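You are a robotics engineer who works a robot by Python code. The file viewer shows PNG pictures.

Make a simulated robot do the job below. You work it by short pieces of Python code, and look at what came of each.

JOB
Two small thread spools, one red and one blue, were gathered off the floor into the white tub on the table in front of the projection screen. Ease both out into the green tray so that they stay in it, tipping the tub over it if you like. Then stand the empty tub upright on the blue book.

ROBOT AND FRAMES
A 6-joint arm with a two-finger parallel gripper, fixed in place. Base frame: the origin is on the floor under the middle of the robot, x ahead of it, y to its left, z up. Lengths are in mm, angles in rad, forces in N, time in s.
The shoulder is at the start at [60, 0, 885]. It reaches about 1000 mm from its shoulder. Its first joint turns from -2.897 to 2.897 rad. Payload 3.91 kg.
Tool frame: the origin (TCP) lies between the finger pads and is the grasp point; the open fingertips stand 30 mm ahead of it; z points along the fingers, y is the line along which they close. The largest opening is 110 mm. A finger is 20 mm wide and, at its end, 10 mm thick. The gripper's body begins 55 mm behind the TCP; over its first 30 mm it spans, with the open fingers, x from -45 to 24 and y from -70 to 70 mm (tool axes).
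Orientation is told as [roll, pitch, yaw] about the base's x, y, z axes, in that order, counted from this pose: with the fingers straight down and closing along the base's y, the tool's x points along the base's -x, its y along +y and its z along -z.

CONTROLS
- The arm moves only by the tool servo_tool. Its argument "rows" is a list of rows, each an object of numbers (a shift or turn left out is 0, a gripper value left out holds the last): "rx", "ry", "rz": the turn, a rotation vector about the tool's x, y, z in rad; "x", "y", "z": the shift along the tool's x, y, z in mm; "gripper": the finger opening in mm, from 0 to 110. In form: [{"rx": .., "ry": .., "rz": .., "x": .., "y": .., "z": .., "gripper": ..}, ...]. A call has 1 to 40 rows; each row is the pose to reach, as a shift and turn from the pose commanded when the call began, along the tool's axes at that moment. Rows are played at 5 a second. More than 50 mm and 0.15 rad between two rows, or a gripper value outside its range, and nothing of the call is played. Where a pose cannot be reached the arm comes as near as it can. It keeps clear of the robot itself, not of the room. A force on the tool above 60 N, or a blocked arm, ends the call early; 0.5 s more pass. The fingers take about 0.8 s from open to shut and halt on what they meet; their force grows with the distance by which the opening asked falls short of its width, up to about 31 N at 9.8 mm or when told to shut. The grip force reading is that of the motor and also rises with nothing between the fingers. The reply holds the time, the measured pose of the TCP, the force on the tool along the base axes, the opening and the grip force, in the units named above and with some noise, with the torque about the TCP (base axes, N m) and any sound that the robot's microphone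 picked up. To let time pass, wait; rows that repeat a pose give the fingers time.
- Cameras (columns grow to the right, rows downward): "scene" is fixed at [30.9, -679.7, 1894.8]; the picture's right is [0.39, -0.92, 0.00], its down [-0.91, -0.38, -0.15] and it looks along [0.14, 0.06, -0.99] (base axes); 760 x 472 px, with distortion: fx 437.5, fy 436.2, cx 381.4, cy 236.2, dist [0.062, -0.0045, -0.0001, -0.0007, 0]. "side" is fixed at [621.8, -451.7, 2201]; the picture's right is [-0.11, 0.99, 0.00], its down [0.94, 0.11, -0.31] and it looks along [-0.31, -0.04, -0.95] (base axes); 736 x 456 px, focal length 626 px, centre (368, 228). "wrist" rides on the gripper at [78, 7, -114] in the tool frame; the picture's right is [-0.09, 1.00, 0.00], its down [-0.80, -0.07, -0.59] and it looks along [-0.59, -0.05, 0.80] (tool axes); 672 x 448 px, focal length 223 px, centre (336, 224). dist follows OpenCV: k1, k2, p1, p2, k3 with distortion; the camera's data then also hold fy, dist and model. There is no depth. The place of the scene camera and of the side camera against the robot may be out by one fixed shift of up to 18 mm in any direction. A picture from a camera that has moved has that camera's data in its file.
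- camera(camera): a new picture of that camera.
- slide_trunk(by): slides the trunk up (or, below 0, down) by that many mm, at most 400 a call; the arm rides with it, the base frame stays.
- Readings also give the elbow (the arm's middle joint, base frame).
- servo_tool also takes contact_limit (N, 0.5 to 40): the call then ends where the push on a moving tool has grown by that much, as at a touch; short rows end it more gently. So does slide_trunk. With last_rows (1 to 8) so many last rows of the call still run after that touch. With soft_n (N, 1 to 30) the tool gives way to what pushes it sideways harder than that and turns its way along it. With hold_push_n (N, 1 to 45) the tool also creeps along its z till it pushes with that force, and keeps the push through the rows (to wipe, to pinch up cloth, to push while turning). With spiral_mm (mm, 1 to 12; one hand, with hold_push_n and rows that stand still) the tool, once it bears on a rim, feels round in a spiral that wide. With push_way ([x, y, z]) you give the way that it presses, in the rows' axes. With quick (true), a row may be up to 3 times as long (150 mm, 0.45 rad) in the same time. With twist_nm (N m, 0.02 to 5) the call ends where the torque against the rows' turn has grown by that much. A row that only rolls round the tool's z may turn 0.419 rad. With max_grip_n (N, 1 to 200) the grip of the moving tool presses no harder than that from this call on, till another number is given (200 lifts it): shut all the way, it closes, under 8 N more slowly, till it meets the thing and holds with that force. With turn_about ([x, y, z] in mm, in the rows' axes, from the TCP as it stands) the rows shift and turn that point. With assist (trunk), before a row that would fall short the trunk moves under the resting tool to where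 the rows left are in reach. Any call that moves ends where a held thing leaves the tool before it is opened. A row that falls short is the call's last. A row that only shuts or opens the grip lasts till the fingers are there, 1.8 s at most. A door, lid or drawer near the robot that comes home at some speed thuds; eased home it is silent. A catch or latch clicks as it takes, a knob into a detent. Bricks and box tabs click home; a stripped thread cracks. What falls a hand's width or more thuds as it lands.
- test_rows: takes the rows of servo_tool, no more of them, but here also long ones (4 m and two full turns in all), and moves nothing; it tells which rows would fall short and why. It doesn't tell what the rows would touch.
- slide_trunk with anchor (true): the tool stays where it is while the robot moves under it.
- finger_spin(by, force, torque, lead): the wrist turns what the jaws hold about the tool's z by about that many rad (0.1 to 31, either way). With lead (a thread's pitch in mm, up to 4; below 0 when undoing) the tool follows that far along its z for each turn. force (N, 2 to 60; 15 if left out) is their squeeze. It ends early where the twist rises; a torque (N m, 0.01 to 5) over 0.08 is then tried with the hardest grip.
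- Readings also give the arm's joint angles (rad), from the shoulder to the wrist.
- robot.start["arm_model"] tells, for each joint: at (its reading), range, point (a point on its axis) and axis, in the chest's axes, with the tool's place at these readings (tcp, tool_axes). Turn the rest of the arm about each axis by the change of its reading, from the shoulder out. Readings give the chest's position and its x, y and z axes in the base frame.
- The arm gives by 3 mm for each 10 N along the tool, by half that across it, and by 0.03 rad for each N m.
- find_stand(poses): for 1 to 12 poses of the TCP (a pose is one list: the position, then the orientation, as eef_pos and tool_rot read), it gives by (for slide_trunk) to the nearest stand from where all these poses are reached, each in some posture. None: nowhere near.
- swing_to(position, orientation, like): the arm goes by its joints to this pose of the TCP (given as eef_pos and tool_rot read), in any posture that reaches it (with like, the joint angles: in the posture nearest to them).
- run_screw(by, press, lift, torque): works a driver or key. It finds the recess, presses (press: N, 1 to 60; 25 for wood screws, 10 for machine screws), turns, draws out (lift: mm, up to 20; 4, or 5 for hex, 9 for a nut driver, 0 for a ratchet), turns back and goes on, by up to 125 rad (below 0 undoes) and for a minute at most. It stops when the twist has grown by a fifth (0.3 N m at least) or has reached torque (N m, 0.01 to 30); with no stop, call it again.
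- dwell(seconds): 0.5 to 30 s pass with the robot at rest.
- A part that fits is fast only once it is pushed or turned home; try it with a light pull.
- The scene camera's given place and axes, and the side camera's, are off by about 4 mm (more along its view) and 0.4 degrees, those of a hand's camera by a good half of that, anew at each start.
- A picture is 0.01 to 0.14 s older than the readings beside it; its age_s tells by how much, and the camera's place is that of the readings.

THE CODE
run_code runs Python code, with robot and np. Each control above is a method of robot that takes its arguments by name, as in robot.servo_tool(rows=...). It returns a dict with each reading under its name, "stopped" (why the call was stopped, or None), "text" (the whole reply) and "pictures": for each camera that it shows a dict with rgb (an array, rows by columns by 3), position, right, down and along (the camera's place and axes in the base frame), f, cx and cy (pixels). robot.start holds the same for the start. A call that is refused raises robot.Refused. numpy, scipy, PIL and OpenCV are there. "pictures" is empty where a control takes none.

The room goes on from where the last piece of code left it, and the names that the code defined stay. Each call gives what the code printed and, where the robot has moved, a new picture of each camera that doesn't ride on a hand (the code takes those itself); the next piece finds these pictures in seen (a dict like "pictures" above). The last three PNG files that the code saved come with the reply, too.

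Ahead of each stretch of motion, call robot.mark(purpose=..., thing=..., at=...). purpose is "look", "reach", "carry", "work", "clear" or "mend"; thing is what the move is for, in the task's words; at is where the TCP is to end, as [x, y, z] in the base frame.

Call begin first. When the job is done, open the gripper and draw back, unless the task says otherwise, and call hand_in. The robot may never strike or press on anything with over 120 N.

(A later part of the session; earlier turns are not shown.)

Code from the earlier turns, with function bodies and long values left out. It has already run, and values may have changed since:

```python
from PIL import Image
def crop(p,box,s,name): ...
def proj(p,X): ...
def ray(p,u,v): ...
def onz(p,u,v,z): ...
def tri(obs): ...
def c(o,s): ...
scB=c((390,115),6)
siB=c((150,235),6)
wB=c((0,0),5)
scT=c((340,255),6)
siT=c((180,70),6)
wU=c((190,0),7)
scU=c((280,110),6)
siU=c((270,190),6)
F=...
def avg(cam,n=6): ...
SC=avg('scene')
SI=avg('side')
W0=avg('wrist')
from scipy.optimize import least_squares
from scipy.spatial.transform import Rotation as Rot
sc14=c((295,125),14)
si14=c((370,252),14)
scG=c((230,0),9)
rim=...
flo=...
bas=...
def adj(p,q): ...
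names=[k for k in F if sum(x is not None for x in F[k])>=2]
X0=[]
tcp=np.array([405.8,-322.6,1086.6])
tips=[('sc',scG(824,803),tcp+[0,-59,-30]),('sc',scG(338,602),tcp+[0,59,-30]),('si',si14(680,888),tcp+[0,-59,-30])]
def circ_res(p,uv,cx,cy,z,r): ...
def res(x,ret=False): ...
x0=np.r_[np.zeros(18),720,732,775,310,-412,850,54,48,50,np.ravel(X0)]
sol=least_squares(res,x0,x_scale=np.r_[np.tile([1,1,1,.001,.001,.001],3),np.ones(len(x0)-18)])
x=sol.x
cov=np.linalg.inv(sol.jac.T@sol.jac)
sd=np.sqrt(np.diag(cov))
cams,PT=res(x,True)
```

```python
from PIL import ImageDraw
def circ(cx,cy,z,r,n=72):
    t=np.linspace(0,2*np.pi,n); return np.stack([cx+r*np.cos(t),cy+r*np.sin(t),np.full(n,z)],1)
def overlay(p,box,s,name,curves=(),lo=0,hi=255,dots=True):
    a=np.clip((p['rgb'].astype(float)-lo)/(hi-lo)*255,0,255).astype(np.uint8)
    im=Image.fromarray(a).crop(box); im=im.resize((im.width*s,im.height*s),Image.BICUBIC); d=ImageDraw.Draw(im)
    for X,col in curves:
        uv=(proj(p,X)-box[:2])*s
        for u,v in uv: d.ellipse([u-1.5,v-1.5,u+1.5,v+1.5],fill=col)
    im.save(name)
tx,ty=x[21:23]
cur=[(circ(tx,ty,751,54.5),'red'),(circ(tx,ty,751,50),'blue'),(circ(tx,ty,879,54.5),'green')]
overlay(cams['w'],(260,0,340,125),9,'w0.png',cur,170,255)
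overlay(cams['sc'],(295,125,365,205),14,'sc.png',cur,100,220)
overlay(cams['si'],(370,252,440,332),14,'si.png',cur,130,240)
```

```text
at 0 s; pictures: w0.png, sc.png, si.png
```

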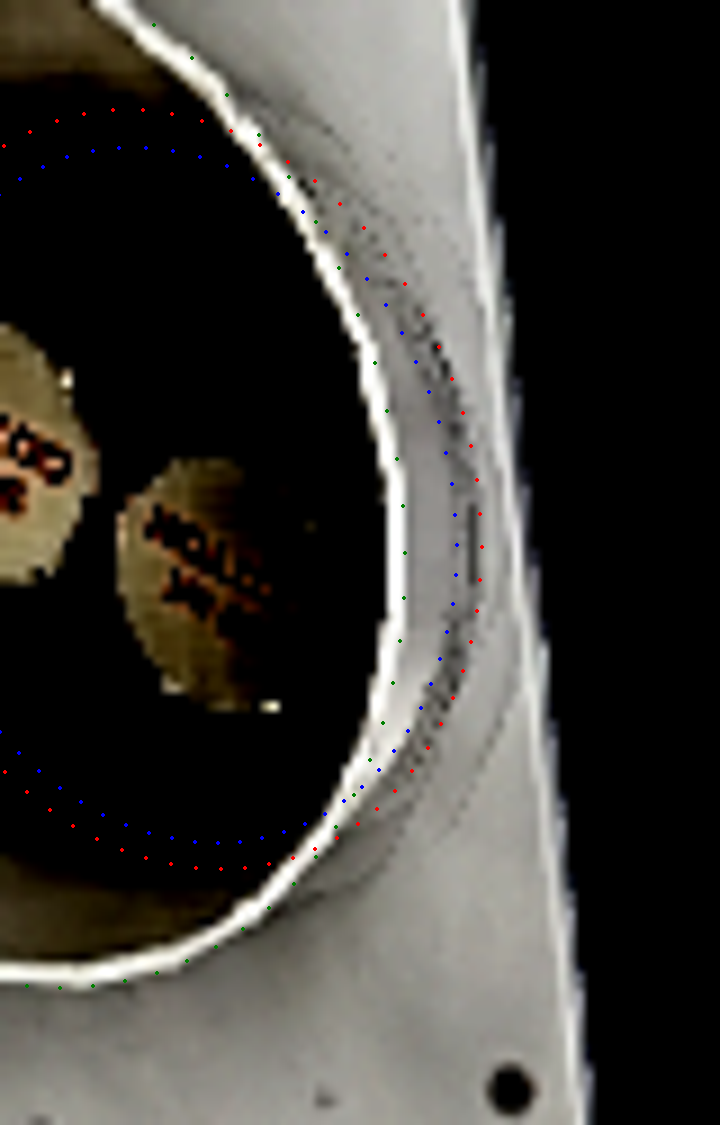

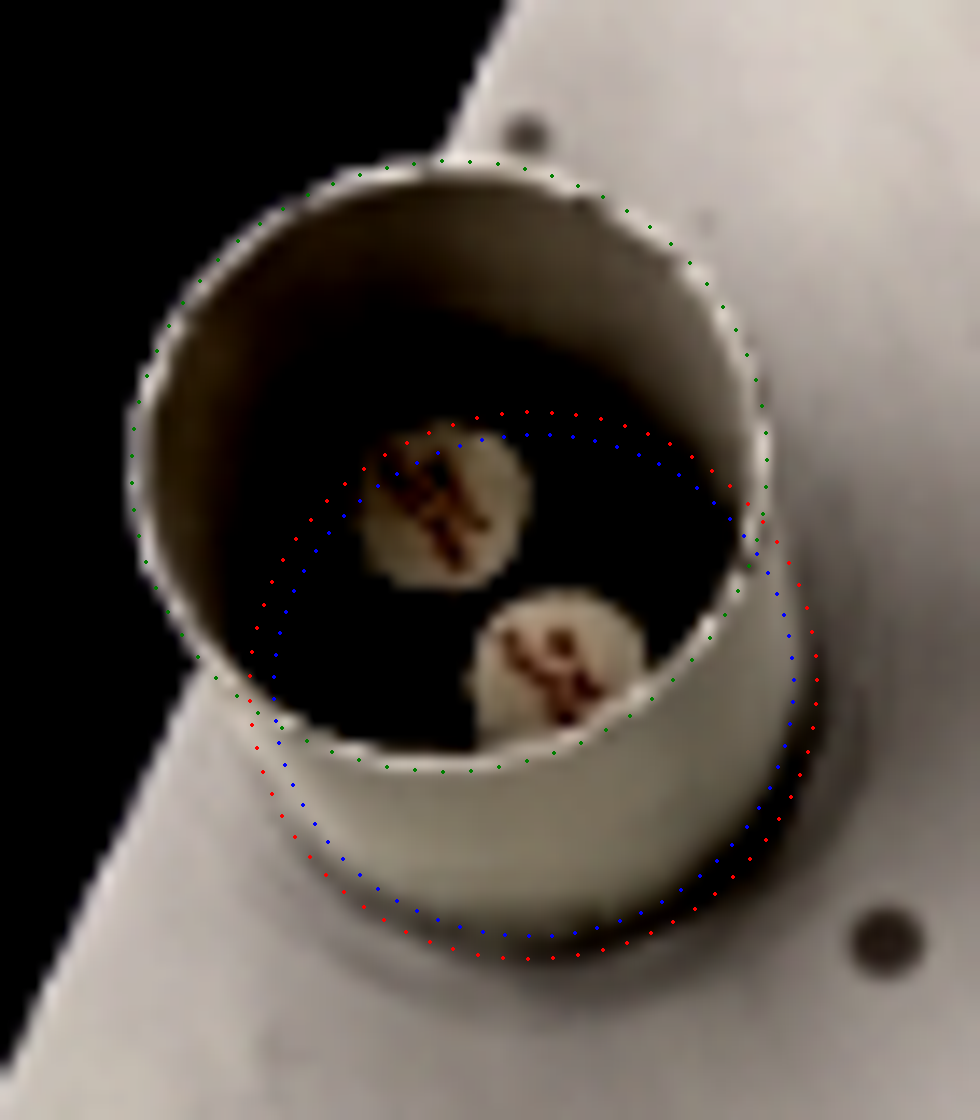

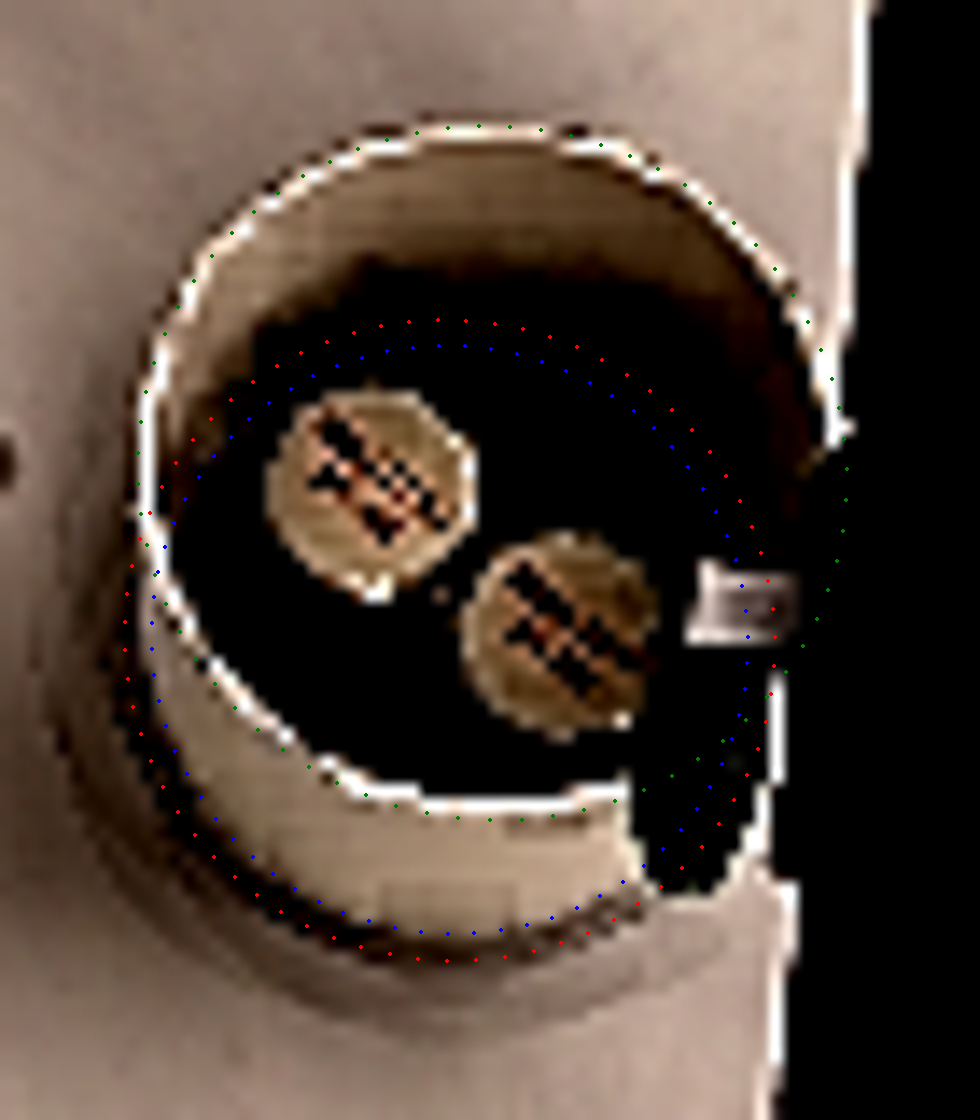

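```python
crop(SC,(200,370,420,472),5,'sc.png')
crop(SI,(250,0,410,110),6,'si.png')
a=SI['rgb'].astype(float); q=dict(SI); q['rgb']=(255*(a/255)**0.6).astype(np.uint8)
crop(q,(400,80,720,360),4,'g.png')
```

```text
at 0 s; pictures: sc.png, si.png, g.png
```

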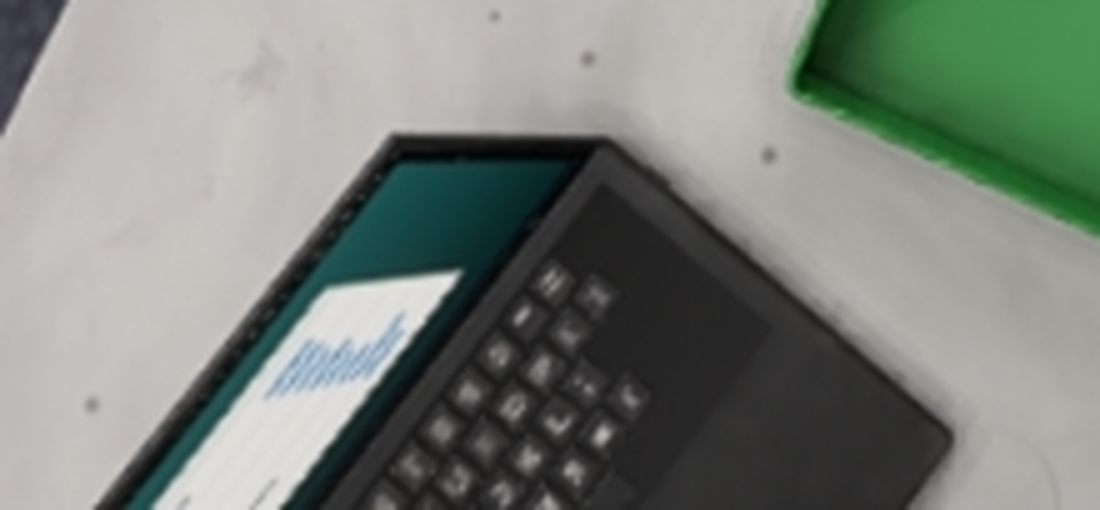

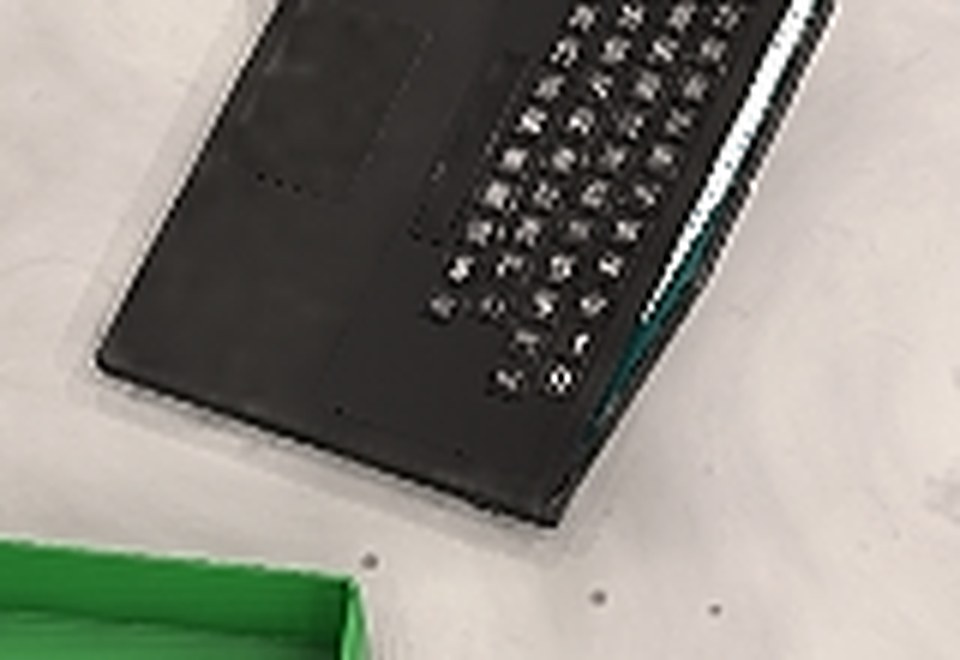

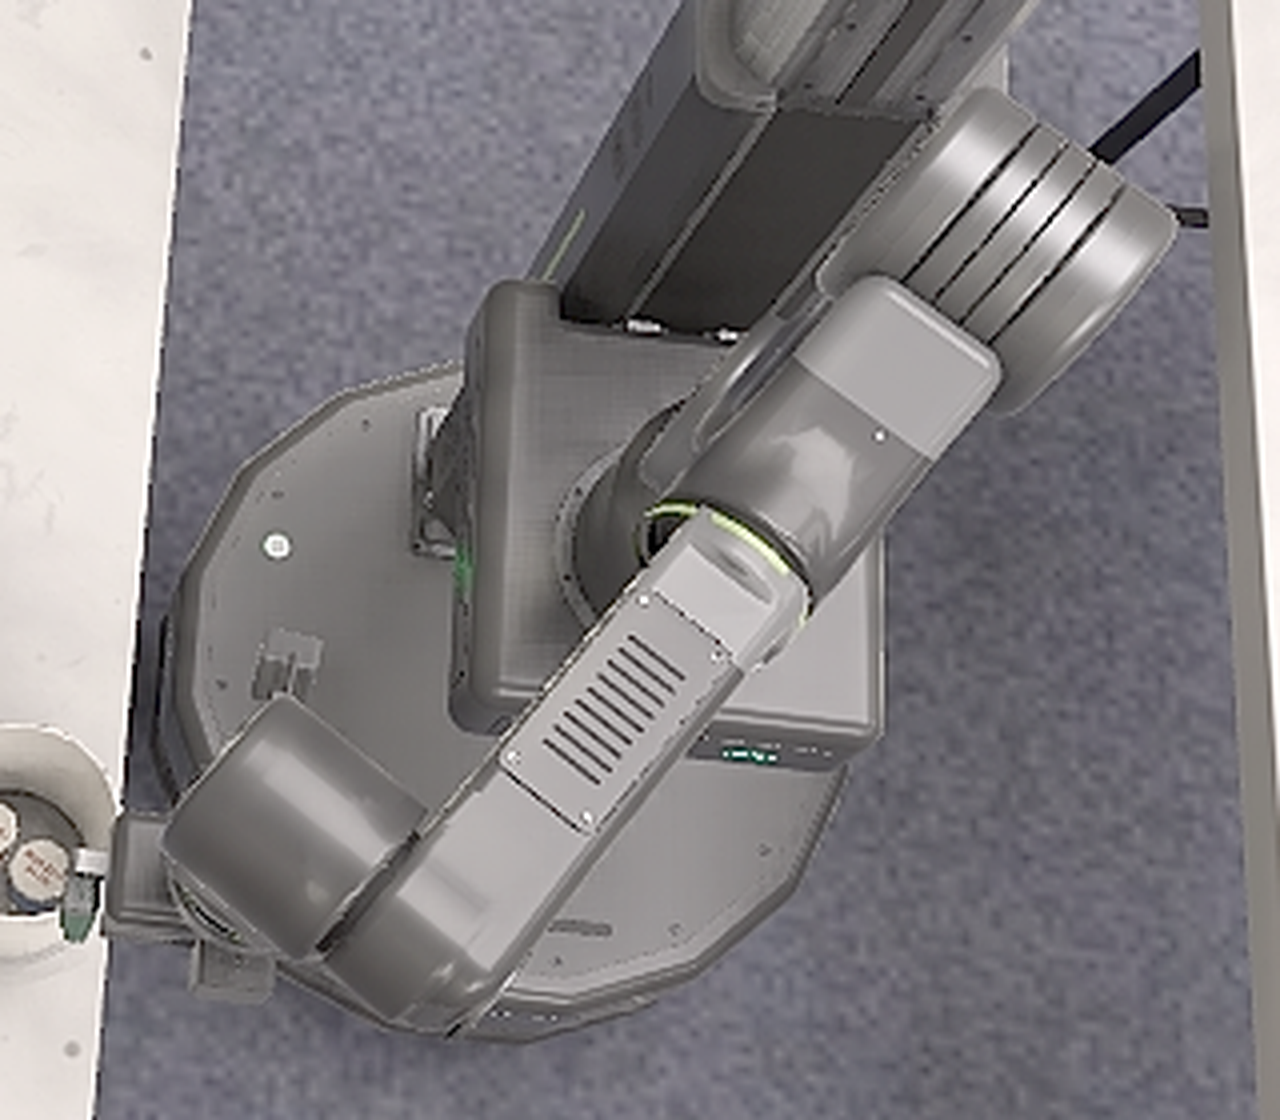

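```python
scL=c((200,370),5); siL=c((250,0),6)
print('screen top corner',tri([(cams['sc'],*scL(393,135)),(cams['si'],*siL(705,295))]))
print('hinge',tri([(cams['sc'],*scL(605,138)),(cams['si'],*siL(556,522))]))
print('front',tri([(cams['sc'],*scL(955,437)),(cams['si'],*siL(97,358))]))
print('screen top further', onz(cams['sc'],*scL(95,508),980))
AM=robot.start['arm_model']; IDX=[0,1,3,4,5,6]
q0=np.array(AM['at'])[IDX]; PTS=np.array(AM['point'])[IDX]; AX=np.array(AM['axis'])[IDX]; AX/=np.linalg.norm(AX,axis=1)[:,None]
RNG=np.array(AM['range'])[IDX]
R0=np.diag([-1.,1,-1])
def fk(q,h=885.,frames=False):
    R=np.eye(3); t=np.array([0,0,h]); Fs=[]
    for i in range(6):
        Ri=Rot.from_rotvec(AX[i]*(q[i]-q0[i])).as_matrix()
        t=t+R@(PTS[i]-Ri@PTS[i]); R=R@Ri; Fs.append((R,t))
    p=R@np.array(AM['tcp'])+t; Rt=R@np.array(AM['tool_axes']).T
    return (p,Rt,Fs) if frames else (p,Rt)
def ik(p,Rt,qi,h=885.):
    q=np.array(qi,float)
    for it in range(60):
        pp,RR,Fs=fk(q,h,True); e=np.r_[(p-pp)/300,Rot.from_matrix(Rt@RR.T).as_rotvec()]
        if np.linalg.norm(e)<2e-4: break
        J=np.array([np.r_[np.cross(Fs[i][0]@AX[i],pp-(Fs[i][0]@PTS[i]+Fs[i][1]))/300,Fs[i][0]@AX[i]] for i in range(6)]).T
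        dq=np.linalg.solve(J.T@J+1e-4*np.eye(6),J.T@e); dq*=min(1,0.3/np.abs(dq).max())
        q=np.clip(q+dq,RNG[:,0],RNG[:,1])
    return q,np.linalg.norm(e)*300
print(fk(q0))
for i in range(6): print(i,PTS[i],AX[i])
```

```text
screen top corner (array([-198.6, -545.5,  967.4]), [array([ 0.3, -0. ]), array([ 0.2, -0.1])])
hinge (array([-217.2, -613.9,  757.3]), [array([-0.1,  0. ]), array([-0.2,  0.1])])
front (array([-273.3, -824.5,  761.8]), [array([-0.1, -0. ]), array([-0.1,  0. ])])
screen top further [-359.253 -501.01   980.   ]
(array([ 404.8, -321. , 1086.4]), array([[-1.   ,  0.   ,  0.001],
       [ 0.   ,  1.   , -0.001],
       [-0.001, -0.001, -1.   ]]))
0 [  59.6    0.6 -179.8] [ 0.001 -0.001 -1.   ]
1 [59.5  0.8  0.2] [ 0.575  0.819 -0.   ]
2 [144.9 -58.9 420.3] [ 0.575  0.819 -0.   ]
3 [ 242.7 -127.6  382. ] [ 0.814 -0.572  0.099]
4 [ 404.7 -320.9  406.4] [ 0.575  0.819 -0.001]
5 [ 404.8 -320.9  336.4] [ 0.    -0.001 -1.   ]
at 0 s; pictures: none, as the robot has not moved
```

```python
def cyl(a,b,r,n=12,m=6):
    a=np.array(a,float);b=np.array(b,float);d=(b-a)/np.linalg.norm(b-a)
    u=np.cross(d,[0.3,0.5,0.8]);u/=np.linalg.norm(u);v=np.cross(d,u)
    t=np.linspace(0,2*np.pi,n,endpoint=False)
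    return np.vstack([a+(b-a)*s+r*(np.outer(np.cos(t),u)+np.outer(np.sin(t),v)) for s in np.linspace(0,1,m)]+[a[None],b[None]])
def box(xr,yr,zr,n=(4,9,6)):
    return np.array([[a,b,c_] for a in np.linspace(*xr,n[0]) for b in np.linspace(*yr,n[1]) for c_ in np.linspace(*zr,n[2])])
Wc=PTS[4]; fe=Wc+65*AX[4]
L_fore=np.vstack([cyl(PTS[2],PTS[3],52,m=6),cyl(PTS[3],PTS[3]+245*AX[3],42,m=14)]) 
L_fend=cyl(Wc+32*AX[4],Wc+102*AX[4],40)
L_wr=np.vstack([cyl(Wc-40*AX[4],Wc+35*AX[4],40),cyl(Wc,Wc-[0,0,90],42)])
L_up=cyl(PTS[1],PTS[2],65,m=10)
HAND=np.vstack([box((-45,26),(-73,73),(-120,-55)),box((60,100),(-15,28),(-135,-100),(3,3,3))])
TUB=np.vstack([circ(0,0,-hh,54.5-3.5*hh/128,36) for hh in np.linspace(0,128,14)])
ZT=751.
def dbox(X,lo,hi):
    d=np.maximum(np.array(lo)-X,X-np.array(hi)); return np.linalg.norm(np.maximum(d,0),axis=1)+np.minimum(d.max(1),0)
def obst(X):
    o={}
    o['table']=dbox(X,[-900,-945,700],[560,-345,ZT+3]).min()
    o['tray']=min(dbox(X,lo,hi).min() for lo,hi in [([-153,-692,700],[140,-687,808]),([-153,-920,700],[140,-915,808]),([-153,-920,700],[-148,-687,808]),([135,-920,700],[140,-687,808])])
    rr=np.hypot(X[:,0]-202,X[:,1]+637)-np.interp(X[:,2],[751,865],[34,16]); dz=X[:,2]-866
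    o['cone']=(np.hypot(np.maximum(rr,0),np.maximum(dz,0))+np.minimum(np.maximum(rr,dz),0)).min()
    o['laptop']=min(dbox(X,[-520,-620,700],[-195,-470,970]).min(),dbox(X,[-600,-830,700],[-215,-600,775]).min())
    o['book']=dbox(X,[255,-896,700],[577,-620,762]).min()
    return o
def armpts(q,h):
    p,Rt,Fs=fk(q,h,True)
    T=lambda X,i:X@Fs[i][0].T+Fs[i][1]
    return np.vstack([T(L_up,1),T(L_fore,2),T(L_fend,3),T(L_wr,4)]),HAND@Rt.T+p
def Rz(a): return Rot.from_rotvec([0,0,a]).as_matrix()
def Ry(a): return Rot.from_rotvec([0,a,0]).as_matrix()
rad=np.radians
def grip(al,s,L=40):
    z=np.array([np.sin(al),0,-np.cos(al)]);xx=np.array([-np.cos(al),0,-np.sin(al)])
    Rg=np.stack([xx,[0,1,0],z],1)
    t1=-10/np.cos(al); t2=L*np.sin(al)+4*np.cos(al); mid=(t1+t2)/2
    pg=np.array([-mid,0,0])+z*(L-30); half=(t2-t1)/2
    pg[1]=s*(54.3+np.sqrt(51.8**2-half**2))/2
    return pg,Rg
def tubpose(lip,psi,th,phi):
    R=Rz(psi)@Ry(th)@Rz(-phi)
    return np.array(lip)-R@(54.3*np.array([np.cos(phi),np.sin(phi),0])),R
def study(al,s,psi,phi,lipxy,h):
    pg,Rg=grip(al,s); out=[]
    q=None
    for th in (60,75,90,105,120,135):
        for z in np.arange(766,960,8):
            c0,R=tubpose([*lipxy,z],psi,rad(th),phi); p=c0+R@pg; Rt=R@Rg
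            if q is None:
                best=None
                for j7 in(-2,0,2):
                    qq,e=ik(p,Rt,[1.57,0.9,1.2,0,1.2,j7],h)
                    if best is None or e<best[1]: best=(qq,e)
                q,e=best
            else: q,e=ik(p,Rt,q,h)
            if e>2: 
                if z>900: break
                continue
            A,H=armpts(q,h); o=obst(np.vstack([A,H,TUB@R.T+c0]))
            if min(o.values())>=11: break
            last=min(o,key=o.get)
        out.append(f"{th}:{z-754:.0f}{'!' if e>2 else ''}")
    print(round(np.degrees(psi)),s,lipxy,h,' '.join(out),q.round(2),{k:round(v) for k,v in o.items()})
for h in (885,1000):
  for psi,lip in [(0,(0,-790)),(0,(20,-800)),(180,(-10,-790)),(160,(-10,-790)),(135,(-10,-800)),(110,(-10,-790))]:
    for s in(1,-1):
        study(rad(45),s,rad(psi),-s*rad(20),lip,h)
```

```text
Traceback (most recent call last):
  File "code10", line 69, in <module>
    study(rad(45),s,rad(psi),-s*rad(20),lip,h)
    ~~~~~^^^^^^^^^^^^^^^^^^^^^^^^^^^^^^^^^^^^^
  File "code10", line 65, in study
    print(round(np.degrees(psi)),s,lipxy,h,' '.join(out),q.round(2),{k:round(v) for k,v in o.items()})
                                                                                           ^
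UnboundLocalError: cannot access local variable 'o' where it is not associated with a value
at 0 s; pictures: none, as the robot has not moved
```

```python
def ik_any(p,Rt,h):
    best=None
    for j5 in (0,-1.3,1.3):
      for j7 in(-2,0,2):
        qq,e=ik(p,Rt,[1.57,0.9,1.0,j5,1.2,j7],h)
        sc=e+(50 if qq[4]<0 else 0)
        if best is None or sc<best[2]: best=(qq,e,sc)
        if sc<0.2: return qq,e
    return best[:2]
def study(al,s,psi,phi,lipxy,h):
    pg,Rg=grip(al,s); out=[]; o={}
    q=None;e=9
    for th in (60,90,105,120,135):
        for z in np.arange(766,960,8):
            c0,R=tubpose([*lipxy,z],psi,rad(th),phi); p=c0+R@pg; Rt=R@Rg
            if q is None or e>2: q,e=ik_any(p,Rt,h)
            else: q,e=ik(p,Rt,q,h)
            if e>2: break
            A,H=armpts(q,h); o=obst(np.vstack([A,H,TUB@R.T+c0]))
            if min(o.values())>=11: break
        out.append(f"{th}:{z-754:.0f}{'!%d'%e if e>2 else ''}")
    print(round(np.degrees(psi)),s,lipxy,h,' '.join(out),q.round(2),{k:round(v) for k,v in o.items()})
for h in (885,):
  for psi,lip in [(0,(0,-790)),(20,(10,-790)),(180,(-10,-790)),(160,(-10,-790)),(135,(-10,-800)),(110,(-10,-790))]:
    for s in(1,-1):
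        study(rad(45),s,rad(psi),-s*rad(20),lip,h)
```

```text
0 1 (0, -790) 885 60:12!99 90:12!104 105:12!135 120:12!87 135:12!115 [ 1.33  1.68  0.03  1.47 -2.01  1.16] {}
0 -1 (0, -790) 885 60:12!81 90:12!65 105:12!11 120:12!62 135:12!85 [ 1.34  1.91  0.03 -1.6   1.55 -1.37] {}
20 1 (10, -790) 885 60:12!78 90:12 105:44 120:100 135:164 [ 1.32  1.23  0.69 -1.55  1.72 -1.47] {'table': 105, 'tray': 85, 'cone': 15, 'laptop': 205, 'book': 98}
20 -1 (10, -790) 885 60:12!37 90:12 105:44 120:108 135:172 [ 1.33  1.21  0.71 -1.73  1.25 -0.95] {'table': 113, 'tray': 86, 'cone': 18, 'laptop': 207, 'book': 106}
180 1 (-10, -790) 885 60:12!87 90:12!147 105:12!175 120:12!202 135:12!228 [1.96 1.77 0.03 1.64 1.7  1.59] {}
180 -1 (-10, -790) 885 60:12!87 90:12!137 105:12!176 120:12!220 135:12!263 [1.97 1.84 0.03 1.78 2.01 2.22] {}
160 1 (-10, -790) 885 60:12!58 90:36 105:12 120:92 135:164 [1.97 1.28 0.22 1.59 1.38 1.4 ] {'table': 156, 'tray': 102, 'cone': 224, 'laptop': 12, 'book': 300}
160 -1 (-10, -790) 885 60:12!81 90:36 105:12 120:100 135:172 [1.98 1.29 0.17 1.64 1.87 1.94] {'table': 164, 'tray': 110, 'cone': 228, 'laptop': 14, 'book': 305}
135 1 (-10, -800) 885 60:12!92 90:60 105:20 120:148 135:204 [1.95 0.98 0.72 1.7  0.93 1.14] {'table': 196, 'tray': 142, 'cone': 236, 'laptop': -5, 'book': 320}
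135 -1 (-10, -800) 885 60:12!102 90:60 105:20 120:148 135:204 [1.95 0.99 0.7  1.62 1.41 1.69] {'table': 196, 'tray': 142, 'cone': 234, 'laptop': -2, 'book': 320}
110 1 (-10, -790) 885 60:20!5 90:68 105:28 120:52 135:148 [1.91 0.88 1.16 2.35 0.65 0.44] {'table': 140, 'tray': 87, 'cone': 198, 'laptop': 13, 'book': 277}
110 -1 (-10, -790) 885 60:12!15 90:68 105:28 120:44 135:76 [1.89 0.99 1.13 1.99 1.04 1.14] {'table': 68, 'tray': 14, 'cone': 129, 'laptop': 12, 'book': 222}
at 0 s; pictures: none, as the robot has not moved
```

```python
def toolR(A,pit,roll):
    # heading A, pitch down, roll about tool z; roll 0 = camera (tool +x) underneath
    z=np.array([np.cos(pit),0,-np.sin(pit)]); xx=np.array([-np.sin(pit),0,-np.cos(pit)])
    return Rz(A)@np.stack([xx,[0,1,0],z],1)@Rz(roll)
from scipy.optimize import brentq
def pitch_for(al,roll,th):
    return brentq(lambda p:np.sin(al)*np.cos(roll)*np.cos(p)+np.cos(al)*np.sin(p)-np.cos(th),-1.2,1.3)
def pose_from_lip(lip,Rt,pg,Rg):
    R=Rt@Rg.T; a=R[:,2]; dn=-(np.array([0,0,1.])-a*a[2]); dn/=np.linalg.norm(dn)
    c0=np.array(lip)-54.3*dn
    return c0+R@pg,c0,R
def lowest(al,A,roll,th,lipxy,h,cl=10):
    pg,Rg=grip(al,1); pit=pitch_for(al,roll,th); Rt=toolR(A,pit,roll); q=[1.8,0.9,1.2,1.8,0.7,0.8]
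    for z in np.arange(764,900,5):
        p,c0,R=pose_from_lip([*lipxy,z],Rt,pg,Rg); q,e=ik(p,Rt,q,h)
        if e>2: return None
        Aa,H=armpts(q,h); o=obst(np.vstack([Aa,H,TUB@R.T+c0]))
        if min(o.values())>=cl: break
    return z-754,np.degrees(pit),q,o
for al in (45,55):
  for A in (-70,-55):
    for roll in (150,165,180):
      for lip in ((40,-800),(40,-830)):
        s=''
        for th in (105,115,125,135):
            r=lowest(rad(al),rad(A),rad(roll),rad(th),lip,885)
            s+=f' {th}:'+(f'{r[0]:.0f}(p{r[1]:.0f})' if r else 'x')
            if th==125 and r: keep=r
        print(al,A,roll,lip,s,keep[2].round(2),round(keep[3]['laptop']),round(keep[3]['cone']))
```

```text
45 -70 150 (40, -800)  105:25(p25) 115:40(p14) 125:60(p3) 135:140(p-8) [1.86 1.03 0.98 2.03 0.72 0.43] 20 160
45 -70 150 (40, -830)  105:35(p25) 115:30(p14) 125:60(p3) 135:130(p-8) [1.84 1.08 0.86 1.97 0.68 0.51] 34 180
45 -70 165 (40, -800)  105:30(p29) 115:35(p19) 125:55(p8) 135:120(p-2) [1.84 1.03 0.97 1.9  0.66 0.79] 29 153
45 -70 165 (40, -830)  105:40(p29) 115:20(p19) 125:50(p8) 135:75(p-2) [1.83 1.09 0.85 1.84 0.62 0.88] 47 173
45 -70 180 (40, -800)  105:30(p30) 115:30(p20) 125:50(p10) 135:70(p0) [1.84 1.04 0.98 1.9  0.65 1.05] 31 149
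45 -70 180 (40, -830)  105:40(p30) 115:25(p20) 125:45(p10) 135:65(p0) [1.82 1.1  0.86 1.83 0.61 1.14] 49 169
45 -55 150 (40, -800)  105:35(p25) 115:35(p14) 125:60(p3) 135:145(p-8) [1.88 1.12 0.76 1.73 0.93 0.7 ] 15 158
45 -55 150 (40, -830)  105:35(p25) 115:15(p14) 125:30(p3) 135:135(p-8) [1.86 1.23 0.62 1.72 0.92 0.74] 22 179
45 -55 165 (40, -800)  105:30(p29) 115:30(p19) 125:50(p8) 135:145(p-2) [1.87 1.13 0.75 1.63 0.9  1.03] 22 160
45 -55 165 (40, -830)  105:35(p29) 115:15(p19) 125:25(p8) 135:90(p-2) [1.85 1.22 0.62 1.6  0.88 1.08] 30 175
45 -55 180 (40, -800)  105:25(p30) 115:25(p20) 125:45(p10) 135:130(p0) [1.87 1.14 0.77 1.62 0.89 1.28] 23 152
45 -55 180 (40, -830)  105:35(p30) 115:20(p20) 125:40(p10) 135:75(p0) [1.85 1.2  0.64 1.57 0.87 1.36] 33 172
55 -70 150 (40, -800)  105:30(p35) 115:25(p23) 125:50(p12) 135:90(p0) [1.82 1.01 0.93 1.74 0.6  0.69] 52 160
55 -70 150 (40, -830)  105:35(p35) 115:15(p23) 125:45(p12) 135:70(p0) [1.8  1.07 0.81 1.67 0.57 0.79] 64 179
55 -70 165 (40, -800)  105:25(p39) 115:20(p28) 125:40(p18) 135:60(p8) [1.8  1.01 0.93 1.56 0.55 1.12] 66 152
55 -70 165 (40, -830)  105:40(p39) 115:20(p28) 125:30(p18) 135:60(p8) [1.78 1.08 0.81 1.49 0.53 1.21] 70 170
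55 -70 180 (40, -800)  105:30(p40) 115:15(p30) 125:35(p20) 135:55(p10) [1.8  1.02 0.95 1.55 0.53 1.38] 68 146
55 -70 180 (40, -830)  105:40(p40) 115:25(p30) 125:25(p20) 135:50(p10) [1.78 1.09 0.83 1.47 0.52 1.47] 74 166
55 -55 150 (40, -800)  105:35(p35) 115:20(p23) 125:45(p12) 135:110(p0) [1.85 1.11 0.72 1.52 0.86 0.88] 30 153
55 -55 150 (40, -830)  105:35(p35) 115:15(p23) 125:15(p12) 135:50(p0) [1.84 1.22 0.59 1.49 0.85 0.92] 42 176
55 -55 165 (40, -800)  105:30(p39) 115:15(p28) 125:35(p18) 135:60(p8) [1.83 1.12 0.72 1.38 0.83 1.23] 27 158
55 -55 165 (40, -830)  105:30(p39) 115:15(p28) 125:25(p18) 135:55(p8) [1.82 1.2  0.59 1.33 0.83 1.31] 44 176
55 -55 180 (40, -800)  105:25(p40) 115:15(p30) 125:35(p20) 135:55(p10) [1.83 1.11 0.75 1.36 0.82 1.49] 29 151
55 -55 180 (40, -830)  105:35(p40) 115:20(p30) 125:20(p20) 135:50(p10) [1.81 1.2  0.62 1.32 0.82 1.56] 40 169
at 0 s; pictures: none, as the robot has not moved
```

```python
q=dict(W0); q['rgb']=(255*(W0['rgb']/255.)**0.6).astype(np.uint8)
def tool2base(X,p=tcp,R=R0): return np.array(X,float)@R.T+p
def outline(y):
    return np.array([[xx,y,z] for z in range(-50,31,5) for xx in(-10,10)]+[[xx,y,z] for z in(30,0) for xx in range(-10,11,2)])
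cur=[(tool2base(outline(55)),'red'),(tool2base(outline(-55)),'red')]
overlay(q,(400,160,530,270),8,'w0.png',cur)
overlay(q,(150,170,290,280),8,'g.png',cur)
```

```text
at 0 s; pictures: w0.png, g.png
```

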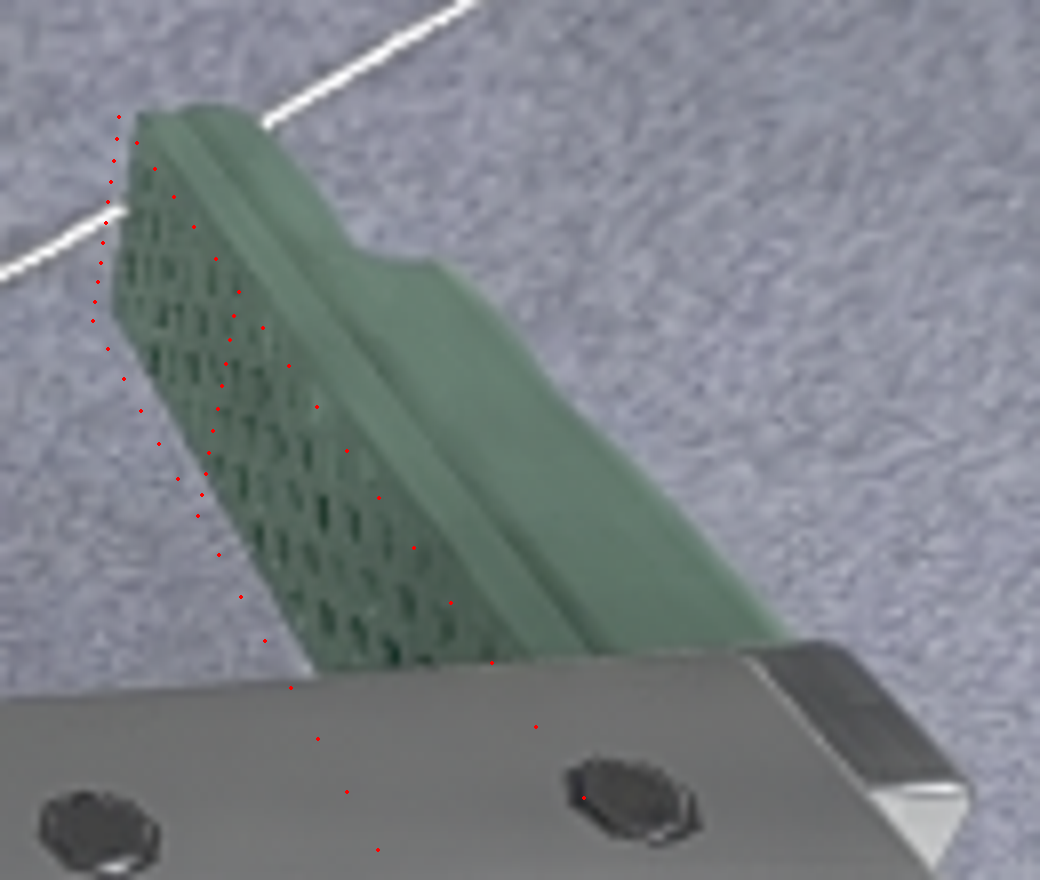

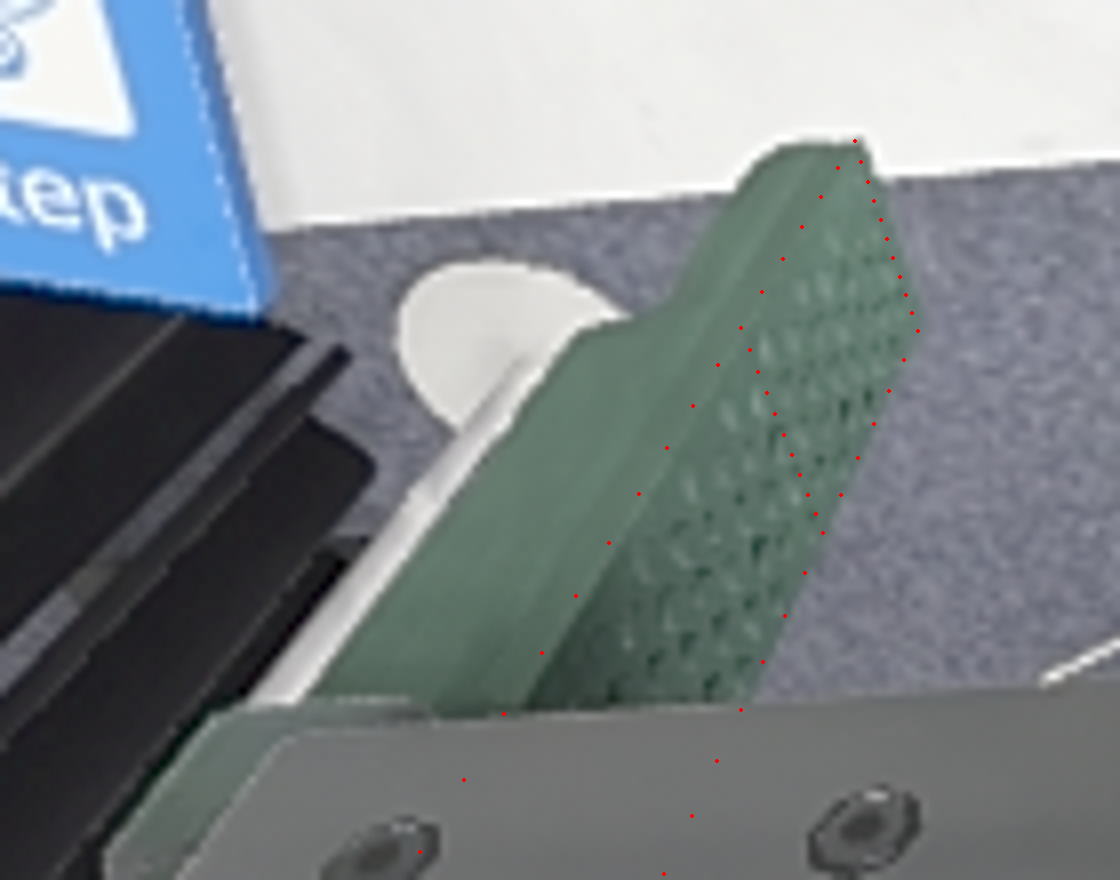

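```python
from scipy.spatial.transform import Slerp
def Rof(r): return Rot.from_euler('xyz',r['tool_rot']).as_matrix()@R0
def Pof(r): return np.array(r['eef_pos'],float)
def Qof(r): return np.array(r['joint angles'])[IDX]
def mkrows(poses,r,g=None):
    p0,Rr=Pof(r),Rof(r); rows=[]
    for i,(p,R) in enumerate(poses):
        d=Rr.T@(p-p0); w=Rot.from_matrix(Rr.T@R).as_rotvec()
        row=dict(x=float(d[0]),y=float(d[1]),z=float(d[2]),rx=float(w[0]),ry=float(w[1]),rz=float(w[2]))
        if g is not None: row['gripper']=float(g[i] if np.ndim(g) else g)
        rows.append(row)
    return rows
def ease(n): 
    s=np.arange(1,n+1)/n; return 0.5-0.5*np.cos(np.pi*s)
def bez(C,s):
    C=[np.array(a,float) for a in C]
    while len(C)>1: C=[a*(1-s)+b*s for a,b in zip(C[:-1],C[1:])]
    return C[0]
def slerp(Ra,Rb,s): return Ra@Rot.from_rotvec(s*Rot.from_matrix(Ra.T@Rb).as_rotvec()).as_matrix()
def check(poses,r,held=None,h=None,every=1):
    q=Qof(r); h=h or r['chest position'][2]; pp,RR=Pof(r),Rof(r)
    for i,(p,R) in enumerate(poses):
        qn,e=ik(p,R,q,h); A,H=armpts(qn,h); o=obst(np.vstack([A,H])); k=min(o,key=o.get); s=''
        if held is not None:
            Rt=R@held[1].T; c0=p-Rt@held[0]; o2=obst(TUB@Rt.T+c0); k2=min(o2,key=o2.get)
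            s=f'| tub {k2} {o2[k2]:.0f} tilt {np.degrees(np.arccos(np.clip(Rt[2,2],-1,1))):.0f} rim {c0.round(0)}'
        if i%every==0 or i==len(poses)-1 or e>1:
            print(i,p.round(0),f'd{np.linalg.norm(p-pp):.0f} r{Rot.from_matrix(RR.T@R).magnitude():.2f} e{e:.1f}',qn.round(2),f'dq{np.abs(qn-q).max():.2f}',k,round(o[k]),s)
        q=qn;pp,RR=p,R
def grip(al,s=1,L=39):
    z=np.array([np.sin(al),0,-np.cos(al)]);xx=np.array([-np.cos(al),0,-np.sin(al)])
    Rg=np.stack([xx,[0,1,0],z],1)
    t1=-9.6/np.cos(al); t2=L*np.sin(al)+9.6*np.cos(al); mid=(t1+t2)/2; half=(t2-t1)/2
    pg=np.array([-mid,0,0])+z*(L-30); pg[1]=s*(54.1+np.sqrt(51.6**2-half**2))/2
    return pg,Rg
AL=rad(49); pg,Rg=grip(AL); print(pg)
rimc=np.array([318.9,-405.8,879.]); A0=rad(-10)
Rgr=Rz(A0)@Rg; pgr=rimc+Rz(A0)@pg
ppre=pgr+Rz(A0)@np.array([-22,0,58.])
cur=robot.start
path=[(bez([Pof(cur),[330,-335,1050],ppre+[-10,2,50],ppre],s),slerp(Rof(cur),Rgr,s)) for s in ease(13)]
check(path+[(pgr,Rgr)],cur)
print(robot.test_rows(rows=mkrows(path+[(pgr,Rgr)],cur))['text'])
```

```text
[-3.757 49.569 -5.905]
0 [ 403. -323. 1085.] d4 r0.01 e0.0 [ 0.62  0.35  1.12  0.01  1.66 -0.62] dq0.01 table 308 
1 [ 393. -325. 1080.] d11 r0.04 e0.0 [ 0.65  0.33  1.17  0.03  1.61 -0.64] dq0.05 table 308 
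2 [ 379. -327. 1071.] d17 r0.06 e0.0 [ 0.68  0.29  1.23  0.06  1.53 -0.66] dq0.08 table 308 
3 [ 362. -331. 1059.] d21 r0.08 e0.0 [ 0.74  0.25  1.32  0.11  1.43 -0.71] dq0.10 table 308 
4 [ 345. -335. 1043.] d24 r0.09 e0.0 [ 0.8   0.21  1.4   0.18  1.32 -0.78] dq0.11 table 308 
5 [ 329. -339. 1024.] d25 r0.10 e0.0 [ 0.88  0.18  1.49  0.27  1.2  -0.87] dq0.11 cone 302 
6 [ 316. -343. 1004.] d24 r0.10 e0.0 [ 0.95  0.17  1.57  0.39  1.1  -0.98] dq0.11 cone 280 
7 [ 307. -347.  984.] d22 r0.10 e0.1 [ 1.02  0.17  1.63  0.52  1.01 -1.12] dq0.13 table 259 
8 [ 302. -349.  966.] d19 r0.09 e0.0 [ 1.08  0.18  1.68  0.66  0.95 -1.26] dq0.14 table 228 
9 [ 301. -351.  951.] d15 r0.08 e0.0 [ 1.13  0.2   1.72  0.79  0.91 -1.39] dq0.13 table 202 
10 [ 301. -352.  940.] d11 r0.06 e0.0 [ 1.17  0.23  1.75  0.9   0.89 -1.5 ] dq0.11 table 183 
11 [ 302. -352.  933.] d7 r0.04 e0.0 [ 1.19  0.24  1.76  0.97  0.88 -1.57] dq0.07 table 171 
12 [ 302. -353.  931.] d2 r0.01 e0.0 [ 1.2   0.25  1.77  0.99  0.88 -1.59] dq0.02 table 167 
13 [ 324. -356.  873.] d62 r0.00 e0.0 [ 1.16  0.38  1.8   1.13  0.77 -1.77] dq0.18 table 109 
every row is in reach
at 0 s; pictures: scene, side
```

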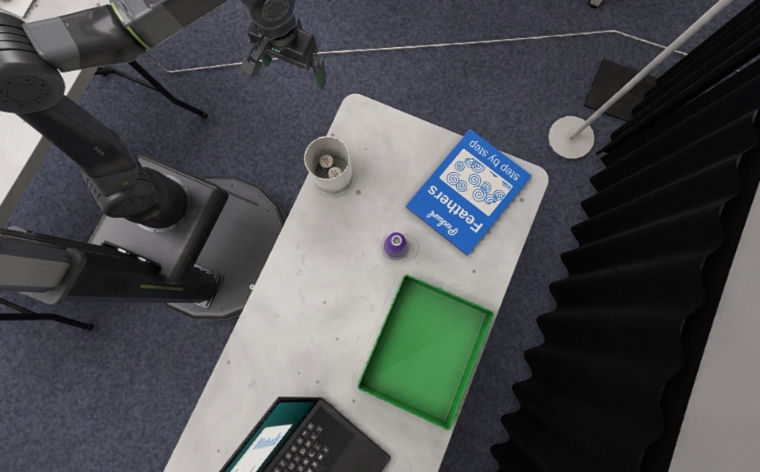

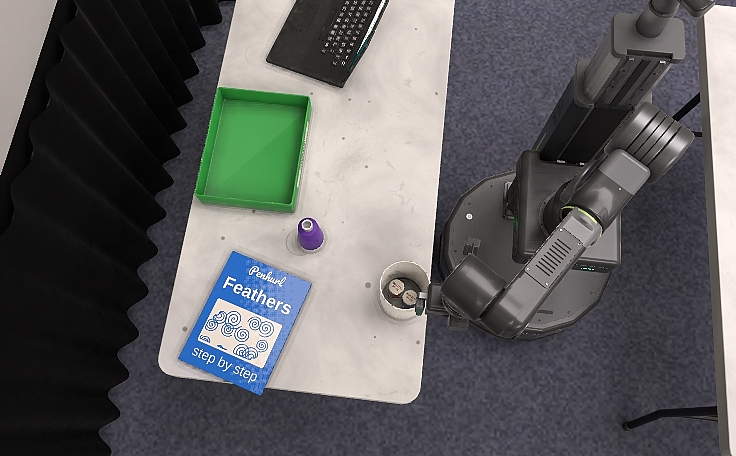

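```python
from scipy.interpolate import PchipInterpolator as PC
def pose_mid(m,A,pit,roll,held):
    Rt=toolR(rad(A),rad(pit),rad(roll)); R=Rt@held[1].T; c0=np.array(m,float)+64*R[:,2]
    return c0+R@held[0],Rt
def lip_of(p,Rt,held):
    R=Rt@held[1].T; a=R[:,2]; c0=p-R@held[0]; dn=-(np.array([0,0,1.])-a*a[2]); dn/=max(1e-6,np.linalg.norm(dn)); return c0+54.3*dn
def keypath(K,held):
    K=np.array(K,float); t=K[:,0]
    tt=np.r_[t[0]-1,t,t[-1]+1]; V=np.vstack([K[0,1:],K[:,1:],K[-1,1:]])
    f=PC(tt,V); out=[]
    for i in range(int(t[0])+1,int(t[-1])+1):
        v=f(i); out.append(pose_mid(v[:3],*v[3:],held))
    return out
held=(pg,Rg)
def fake(p,R,qi):
    q,e=ik(p,R,qi); qq=np.zeros(7); qq[IDX]=q
    return {'eef_pos':p,'tool_rot':Rot.from_matrix(R@R0.T).as_euler('xyz'),'joint angles':qq,'chest position':[0,0,885.]}
g0=fake(pgr,Rgr,[1.16,0.38,1.8,1.13,0.77,-1.77])
K1=[[0,318.9,-405.8,815,-10,41,0],[4,316,-410,870,-11,41,0],[10,215,-520,965,-30,41,0],[15,95,-680,960,-52,41,0],[21,50,-800,905,-60,41,8],
    [29,45,-805,875,-62,41,60],[37,45,-812,850,-62,41,118],[45,48,-815,834,-62,40,163]]
pa=keypath(K1,held); check(pa,g0,held,every=2)
print(lip_of(*pa[-1],held))
```

```text
0 [ 324. -357.  879.] d6 r0.00 e0.1 [ 1.16  0.37  1.79  1.11  0.78 -1.74] dq0.02 table 115 | tub table 3 tilt 0 rim [ 319. -406.  885.]
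2 [ 323. -359.  911.] d18 r0.01 e0.0 [ 1.15  0.31  1.76  1.03  0.81 -1.61] dq0.07 table 147 | tub table 35 tilt 0 rim [ 317. -408.  917.]
4 [ 317. -367.  945.] d19 r0.02 e0.0 [ 1.16  0.25  1.72  0.95  0.85 -1.49] dq0.06 table 181 | tub table 69 tilt 0 rim [ 310. -416.  951.]
6 [ 291. -400.  987.] d32 r0.06 e0.0 [ 1.22  0.21  1.64  0.87  0.89 -1.33] dq0.08 cone 218 | tub table 110 tilt 0 rim [ 279. -449.  992.]
8 [ 255. -450. 1018.] d34 r0.07 e0.0 [ 1.31  0.23  1.53  0.8   0.91 -1.21] dq0.06 cone 216 | tub cone 84 tilt 0 rim [ 236. -496. 1024.]
10 [ 216. -505. 1023.] d36 r0.08 e0.0 [ 1.39  0.3   1.44  0.76  0.88 -1.13] dq0.05 cone 207 | tub cone 42 tilt 0 rim [ 192. -548. 1029.]
12 [ 168. -579. 1021.] d46 r0.09 e0.0 [ 1.47  0.41  1.31  0.71  0.84 -1.02] dq0.07 cone 202 | tub cone 33 tilt 0 rim [ 136. -617. 1027.]
14 [ 132. -647. 1018.] d34 r0.05 e0.0 [ 1.51  0.53  1.15  0.64  0.81 -0.9 ] dq0.08 cone 186 | tub cone 57 tilt 0 rim [  95. -680. 1024.]
16 [ 112. -703. 1005.] d31 r0.04 e0.0 [ 1.54  0.66  1.    0.59  0.81 -0.81] dq0.08 cone 165 | tub tray 75 tilt 1 rim [  73. -733. 1011.]
18 [  96. -753.  984.] d27 r0.05 e0.0 [ 1.55  0.78  0.85  0.56  0.81 -0.71] dq0.07 cone 151 | tub tray 59 tilt 3 rim [  55. -780.  987.]
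20 [  88. -779.  968.] d11 r0.04 e0.0 [ 1.56  0.85  0.78  0.54  0.8  -0.61] dq0.05 cone 149 | tub tray 47 tilt 6 rim [  44. -803.  969.]
22 [  82. -788.  963.] d7 r0.09 e0.0 [ 1.57  0.88  0.75  0.53  0.8  -0.46] dq0.09 tray 147 | tub tray 42 tilt 12 rim [  36. -807.  958.]
24 [  71. -800.  960.] d9 r0.13 e0.0 [ 1.58  0.91  0.7   0.52  0.82 -0.21] dq0.13 tray 149 | tub tray 41 tilt 22 rim [  24. -811.  947.]
26 [  56. -811.  957.] d10 r0.14 e0.0 [1.6  0.94 0.64 0.52 0.85 0.06] dq0.14 tray 144 | tub tray 42 tilt 34 rim [  11. -812.  935.]
28 [  40. -820.  950.] d9 r0.13 e0.0 [1.62 0.98 0.6  0.53 0.87 0.31] dq0.12 tray 132 | tub table 40 tilt 44 rim [   1. -811.  921.]
30 [  25. -826.  939.] d10 r0.13 e0.0 [1.64 1.01 0.57 0.55 0.88 0.53] dq0.12 tray 120 | tub table 35 tilt 54 rim [  -7. -808.  906.]
32 [  10. -830.  926.] d10 r0.13 e0.0 [1.67 1.03 0.55 0.57 0.88 0.77] dq0.12 tray 109 | tub table 34 tilt 64 rim [ -12. -804.  889.]
34 [  -4. -830.  911.] d10 r0.13 e0.0 [1.69 1.05 0.55 0.59 0.88 0.99] dq0.11 tray 100 | tub tray 28 tilt 73 rim [ -15. -798.  874.]
36 [ -15. -827.  895.] d9 r0.12 e0.0 [1.71 1.06 0.57 0.62 0.86 1.18] dq0.09 tray 78 | tub tray 21 tilt 81 rim [ -15. -791.  860.]
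38 [ -23. -821.  878.] d10 r0.13 e0.0 [1.72 1.06 0.61 0.65 0.83 1.38] dq0.10 tray 56 | tub tray 16 tilt 87 rim [ -11. -783.  848.]
40 [ -27. -812.  860.] d10 r0.13 e0.0 [1.73 1.06 0.66 0.7  0.8  1.58] dq0.09 tray 36 | tub tray 13 tilt 93 rim [  -4. -775.  836.]
42 [ -27. -804.  847.] d7 r0.09 e0.0 [1.74 1.06 0.71 0.73 0.77 1.73] dq0.07 tray 25 | tub tray 12 tilt 96 rim [   3. -769.  828.]
44 [ -27. -801.  841.] d2 r0.02 e0.0 [1.74 1.05 0.73 0.75 0.75 1.79] dq0.02 tray 21 | tub tray 13 tilt 98 rim [   6. -767.  826.]
[  11.151 -772.402  771.774]
at 0 s; pictures: none, as the robot has not moved
```

```python
robot.mark(purpose='reach',thing='white tub',at=pgr.round(0).tolist())
cur=robot.servo_tool(rows=mkrows(path,cur,g=110+(36-110)*ease(13)))
print(cur['text'])
W1=avg('wrist',4); r1=cur
cur_=[(circ(*rimc,53.2),'red'),(circ(*rimc[:2],751,50.7),'blue')]
overlay(W1,(0,0,672,448),2,'w0.png',cur_)
```

```text
t: 4.0
eef_pos: [302.5, -353.4, 930.0]
tool_rot: [0.007, -0.856, -0.18]
contact_force: [1.1, -0.3, 0.8]
torque: [-0.02, 0.02, 0.05]
finger_gap: 36.2
gripper_force: 0.0
joint angles: [1.196, 0.244, 0.0, 1.772, 0.991, 0.88, -1.588]
elbow: [82.2, -55.2, 1314.5]
joints allow a turn about the tool's z of: [4.538, -1.396]
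trunk travel left (down, up): [-300.0, 240.0]
chest position: [0.6, -0.9, 885.0]
chest axes: [[1.0, 0.0, 0.0001], [0.0, 1.0, 0.0009], [-0.0001, -0.0009, 1.0]]
at 4 s; pictures: scene, side, w0.png
```

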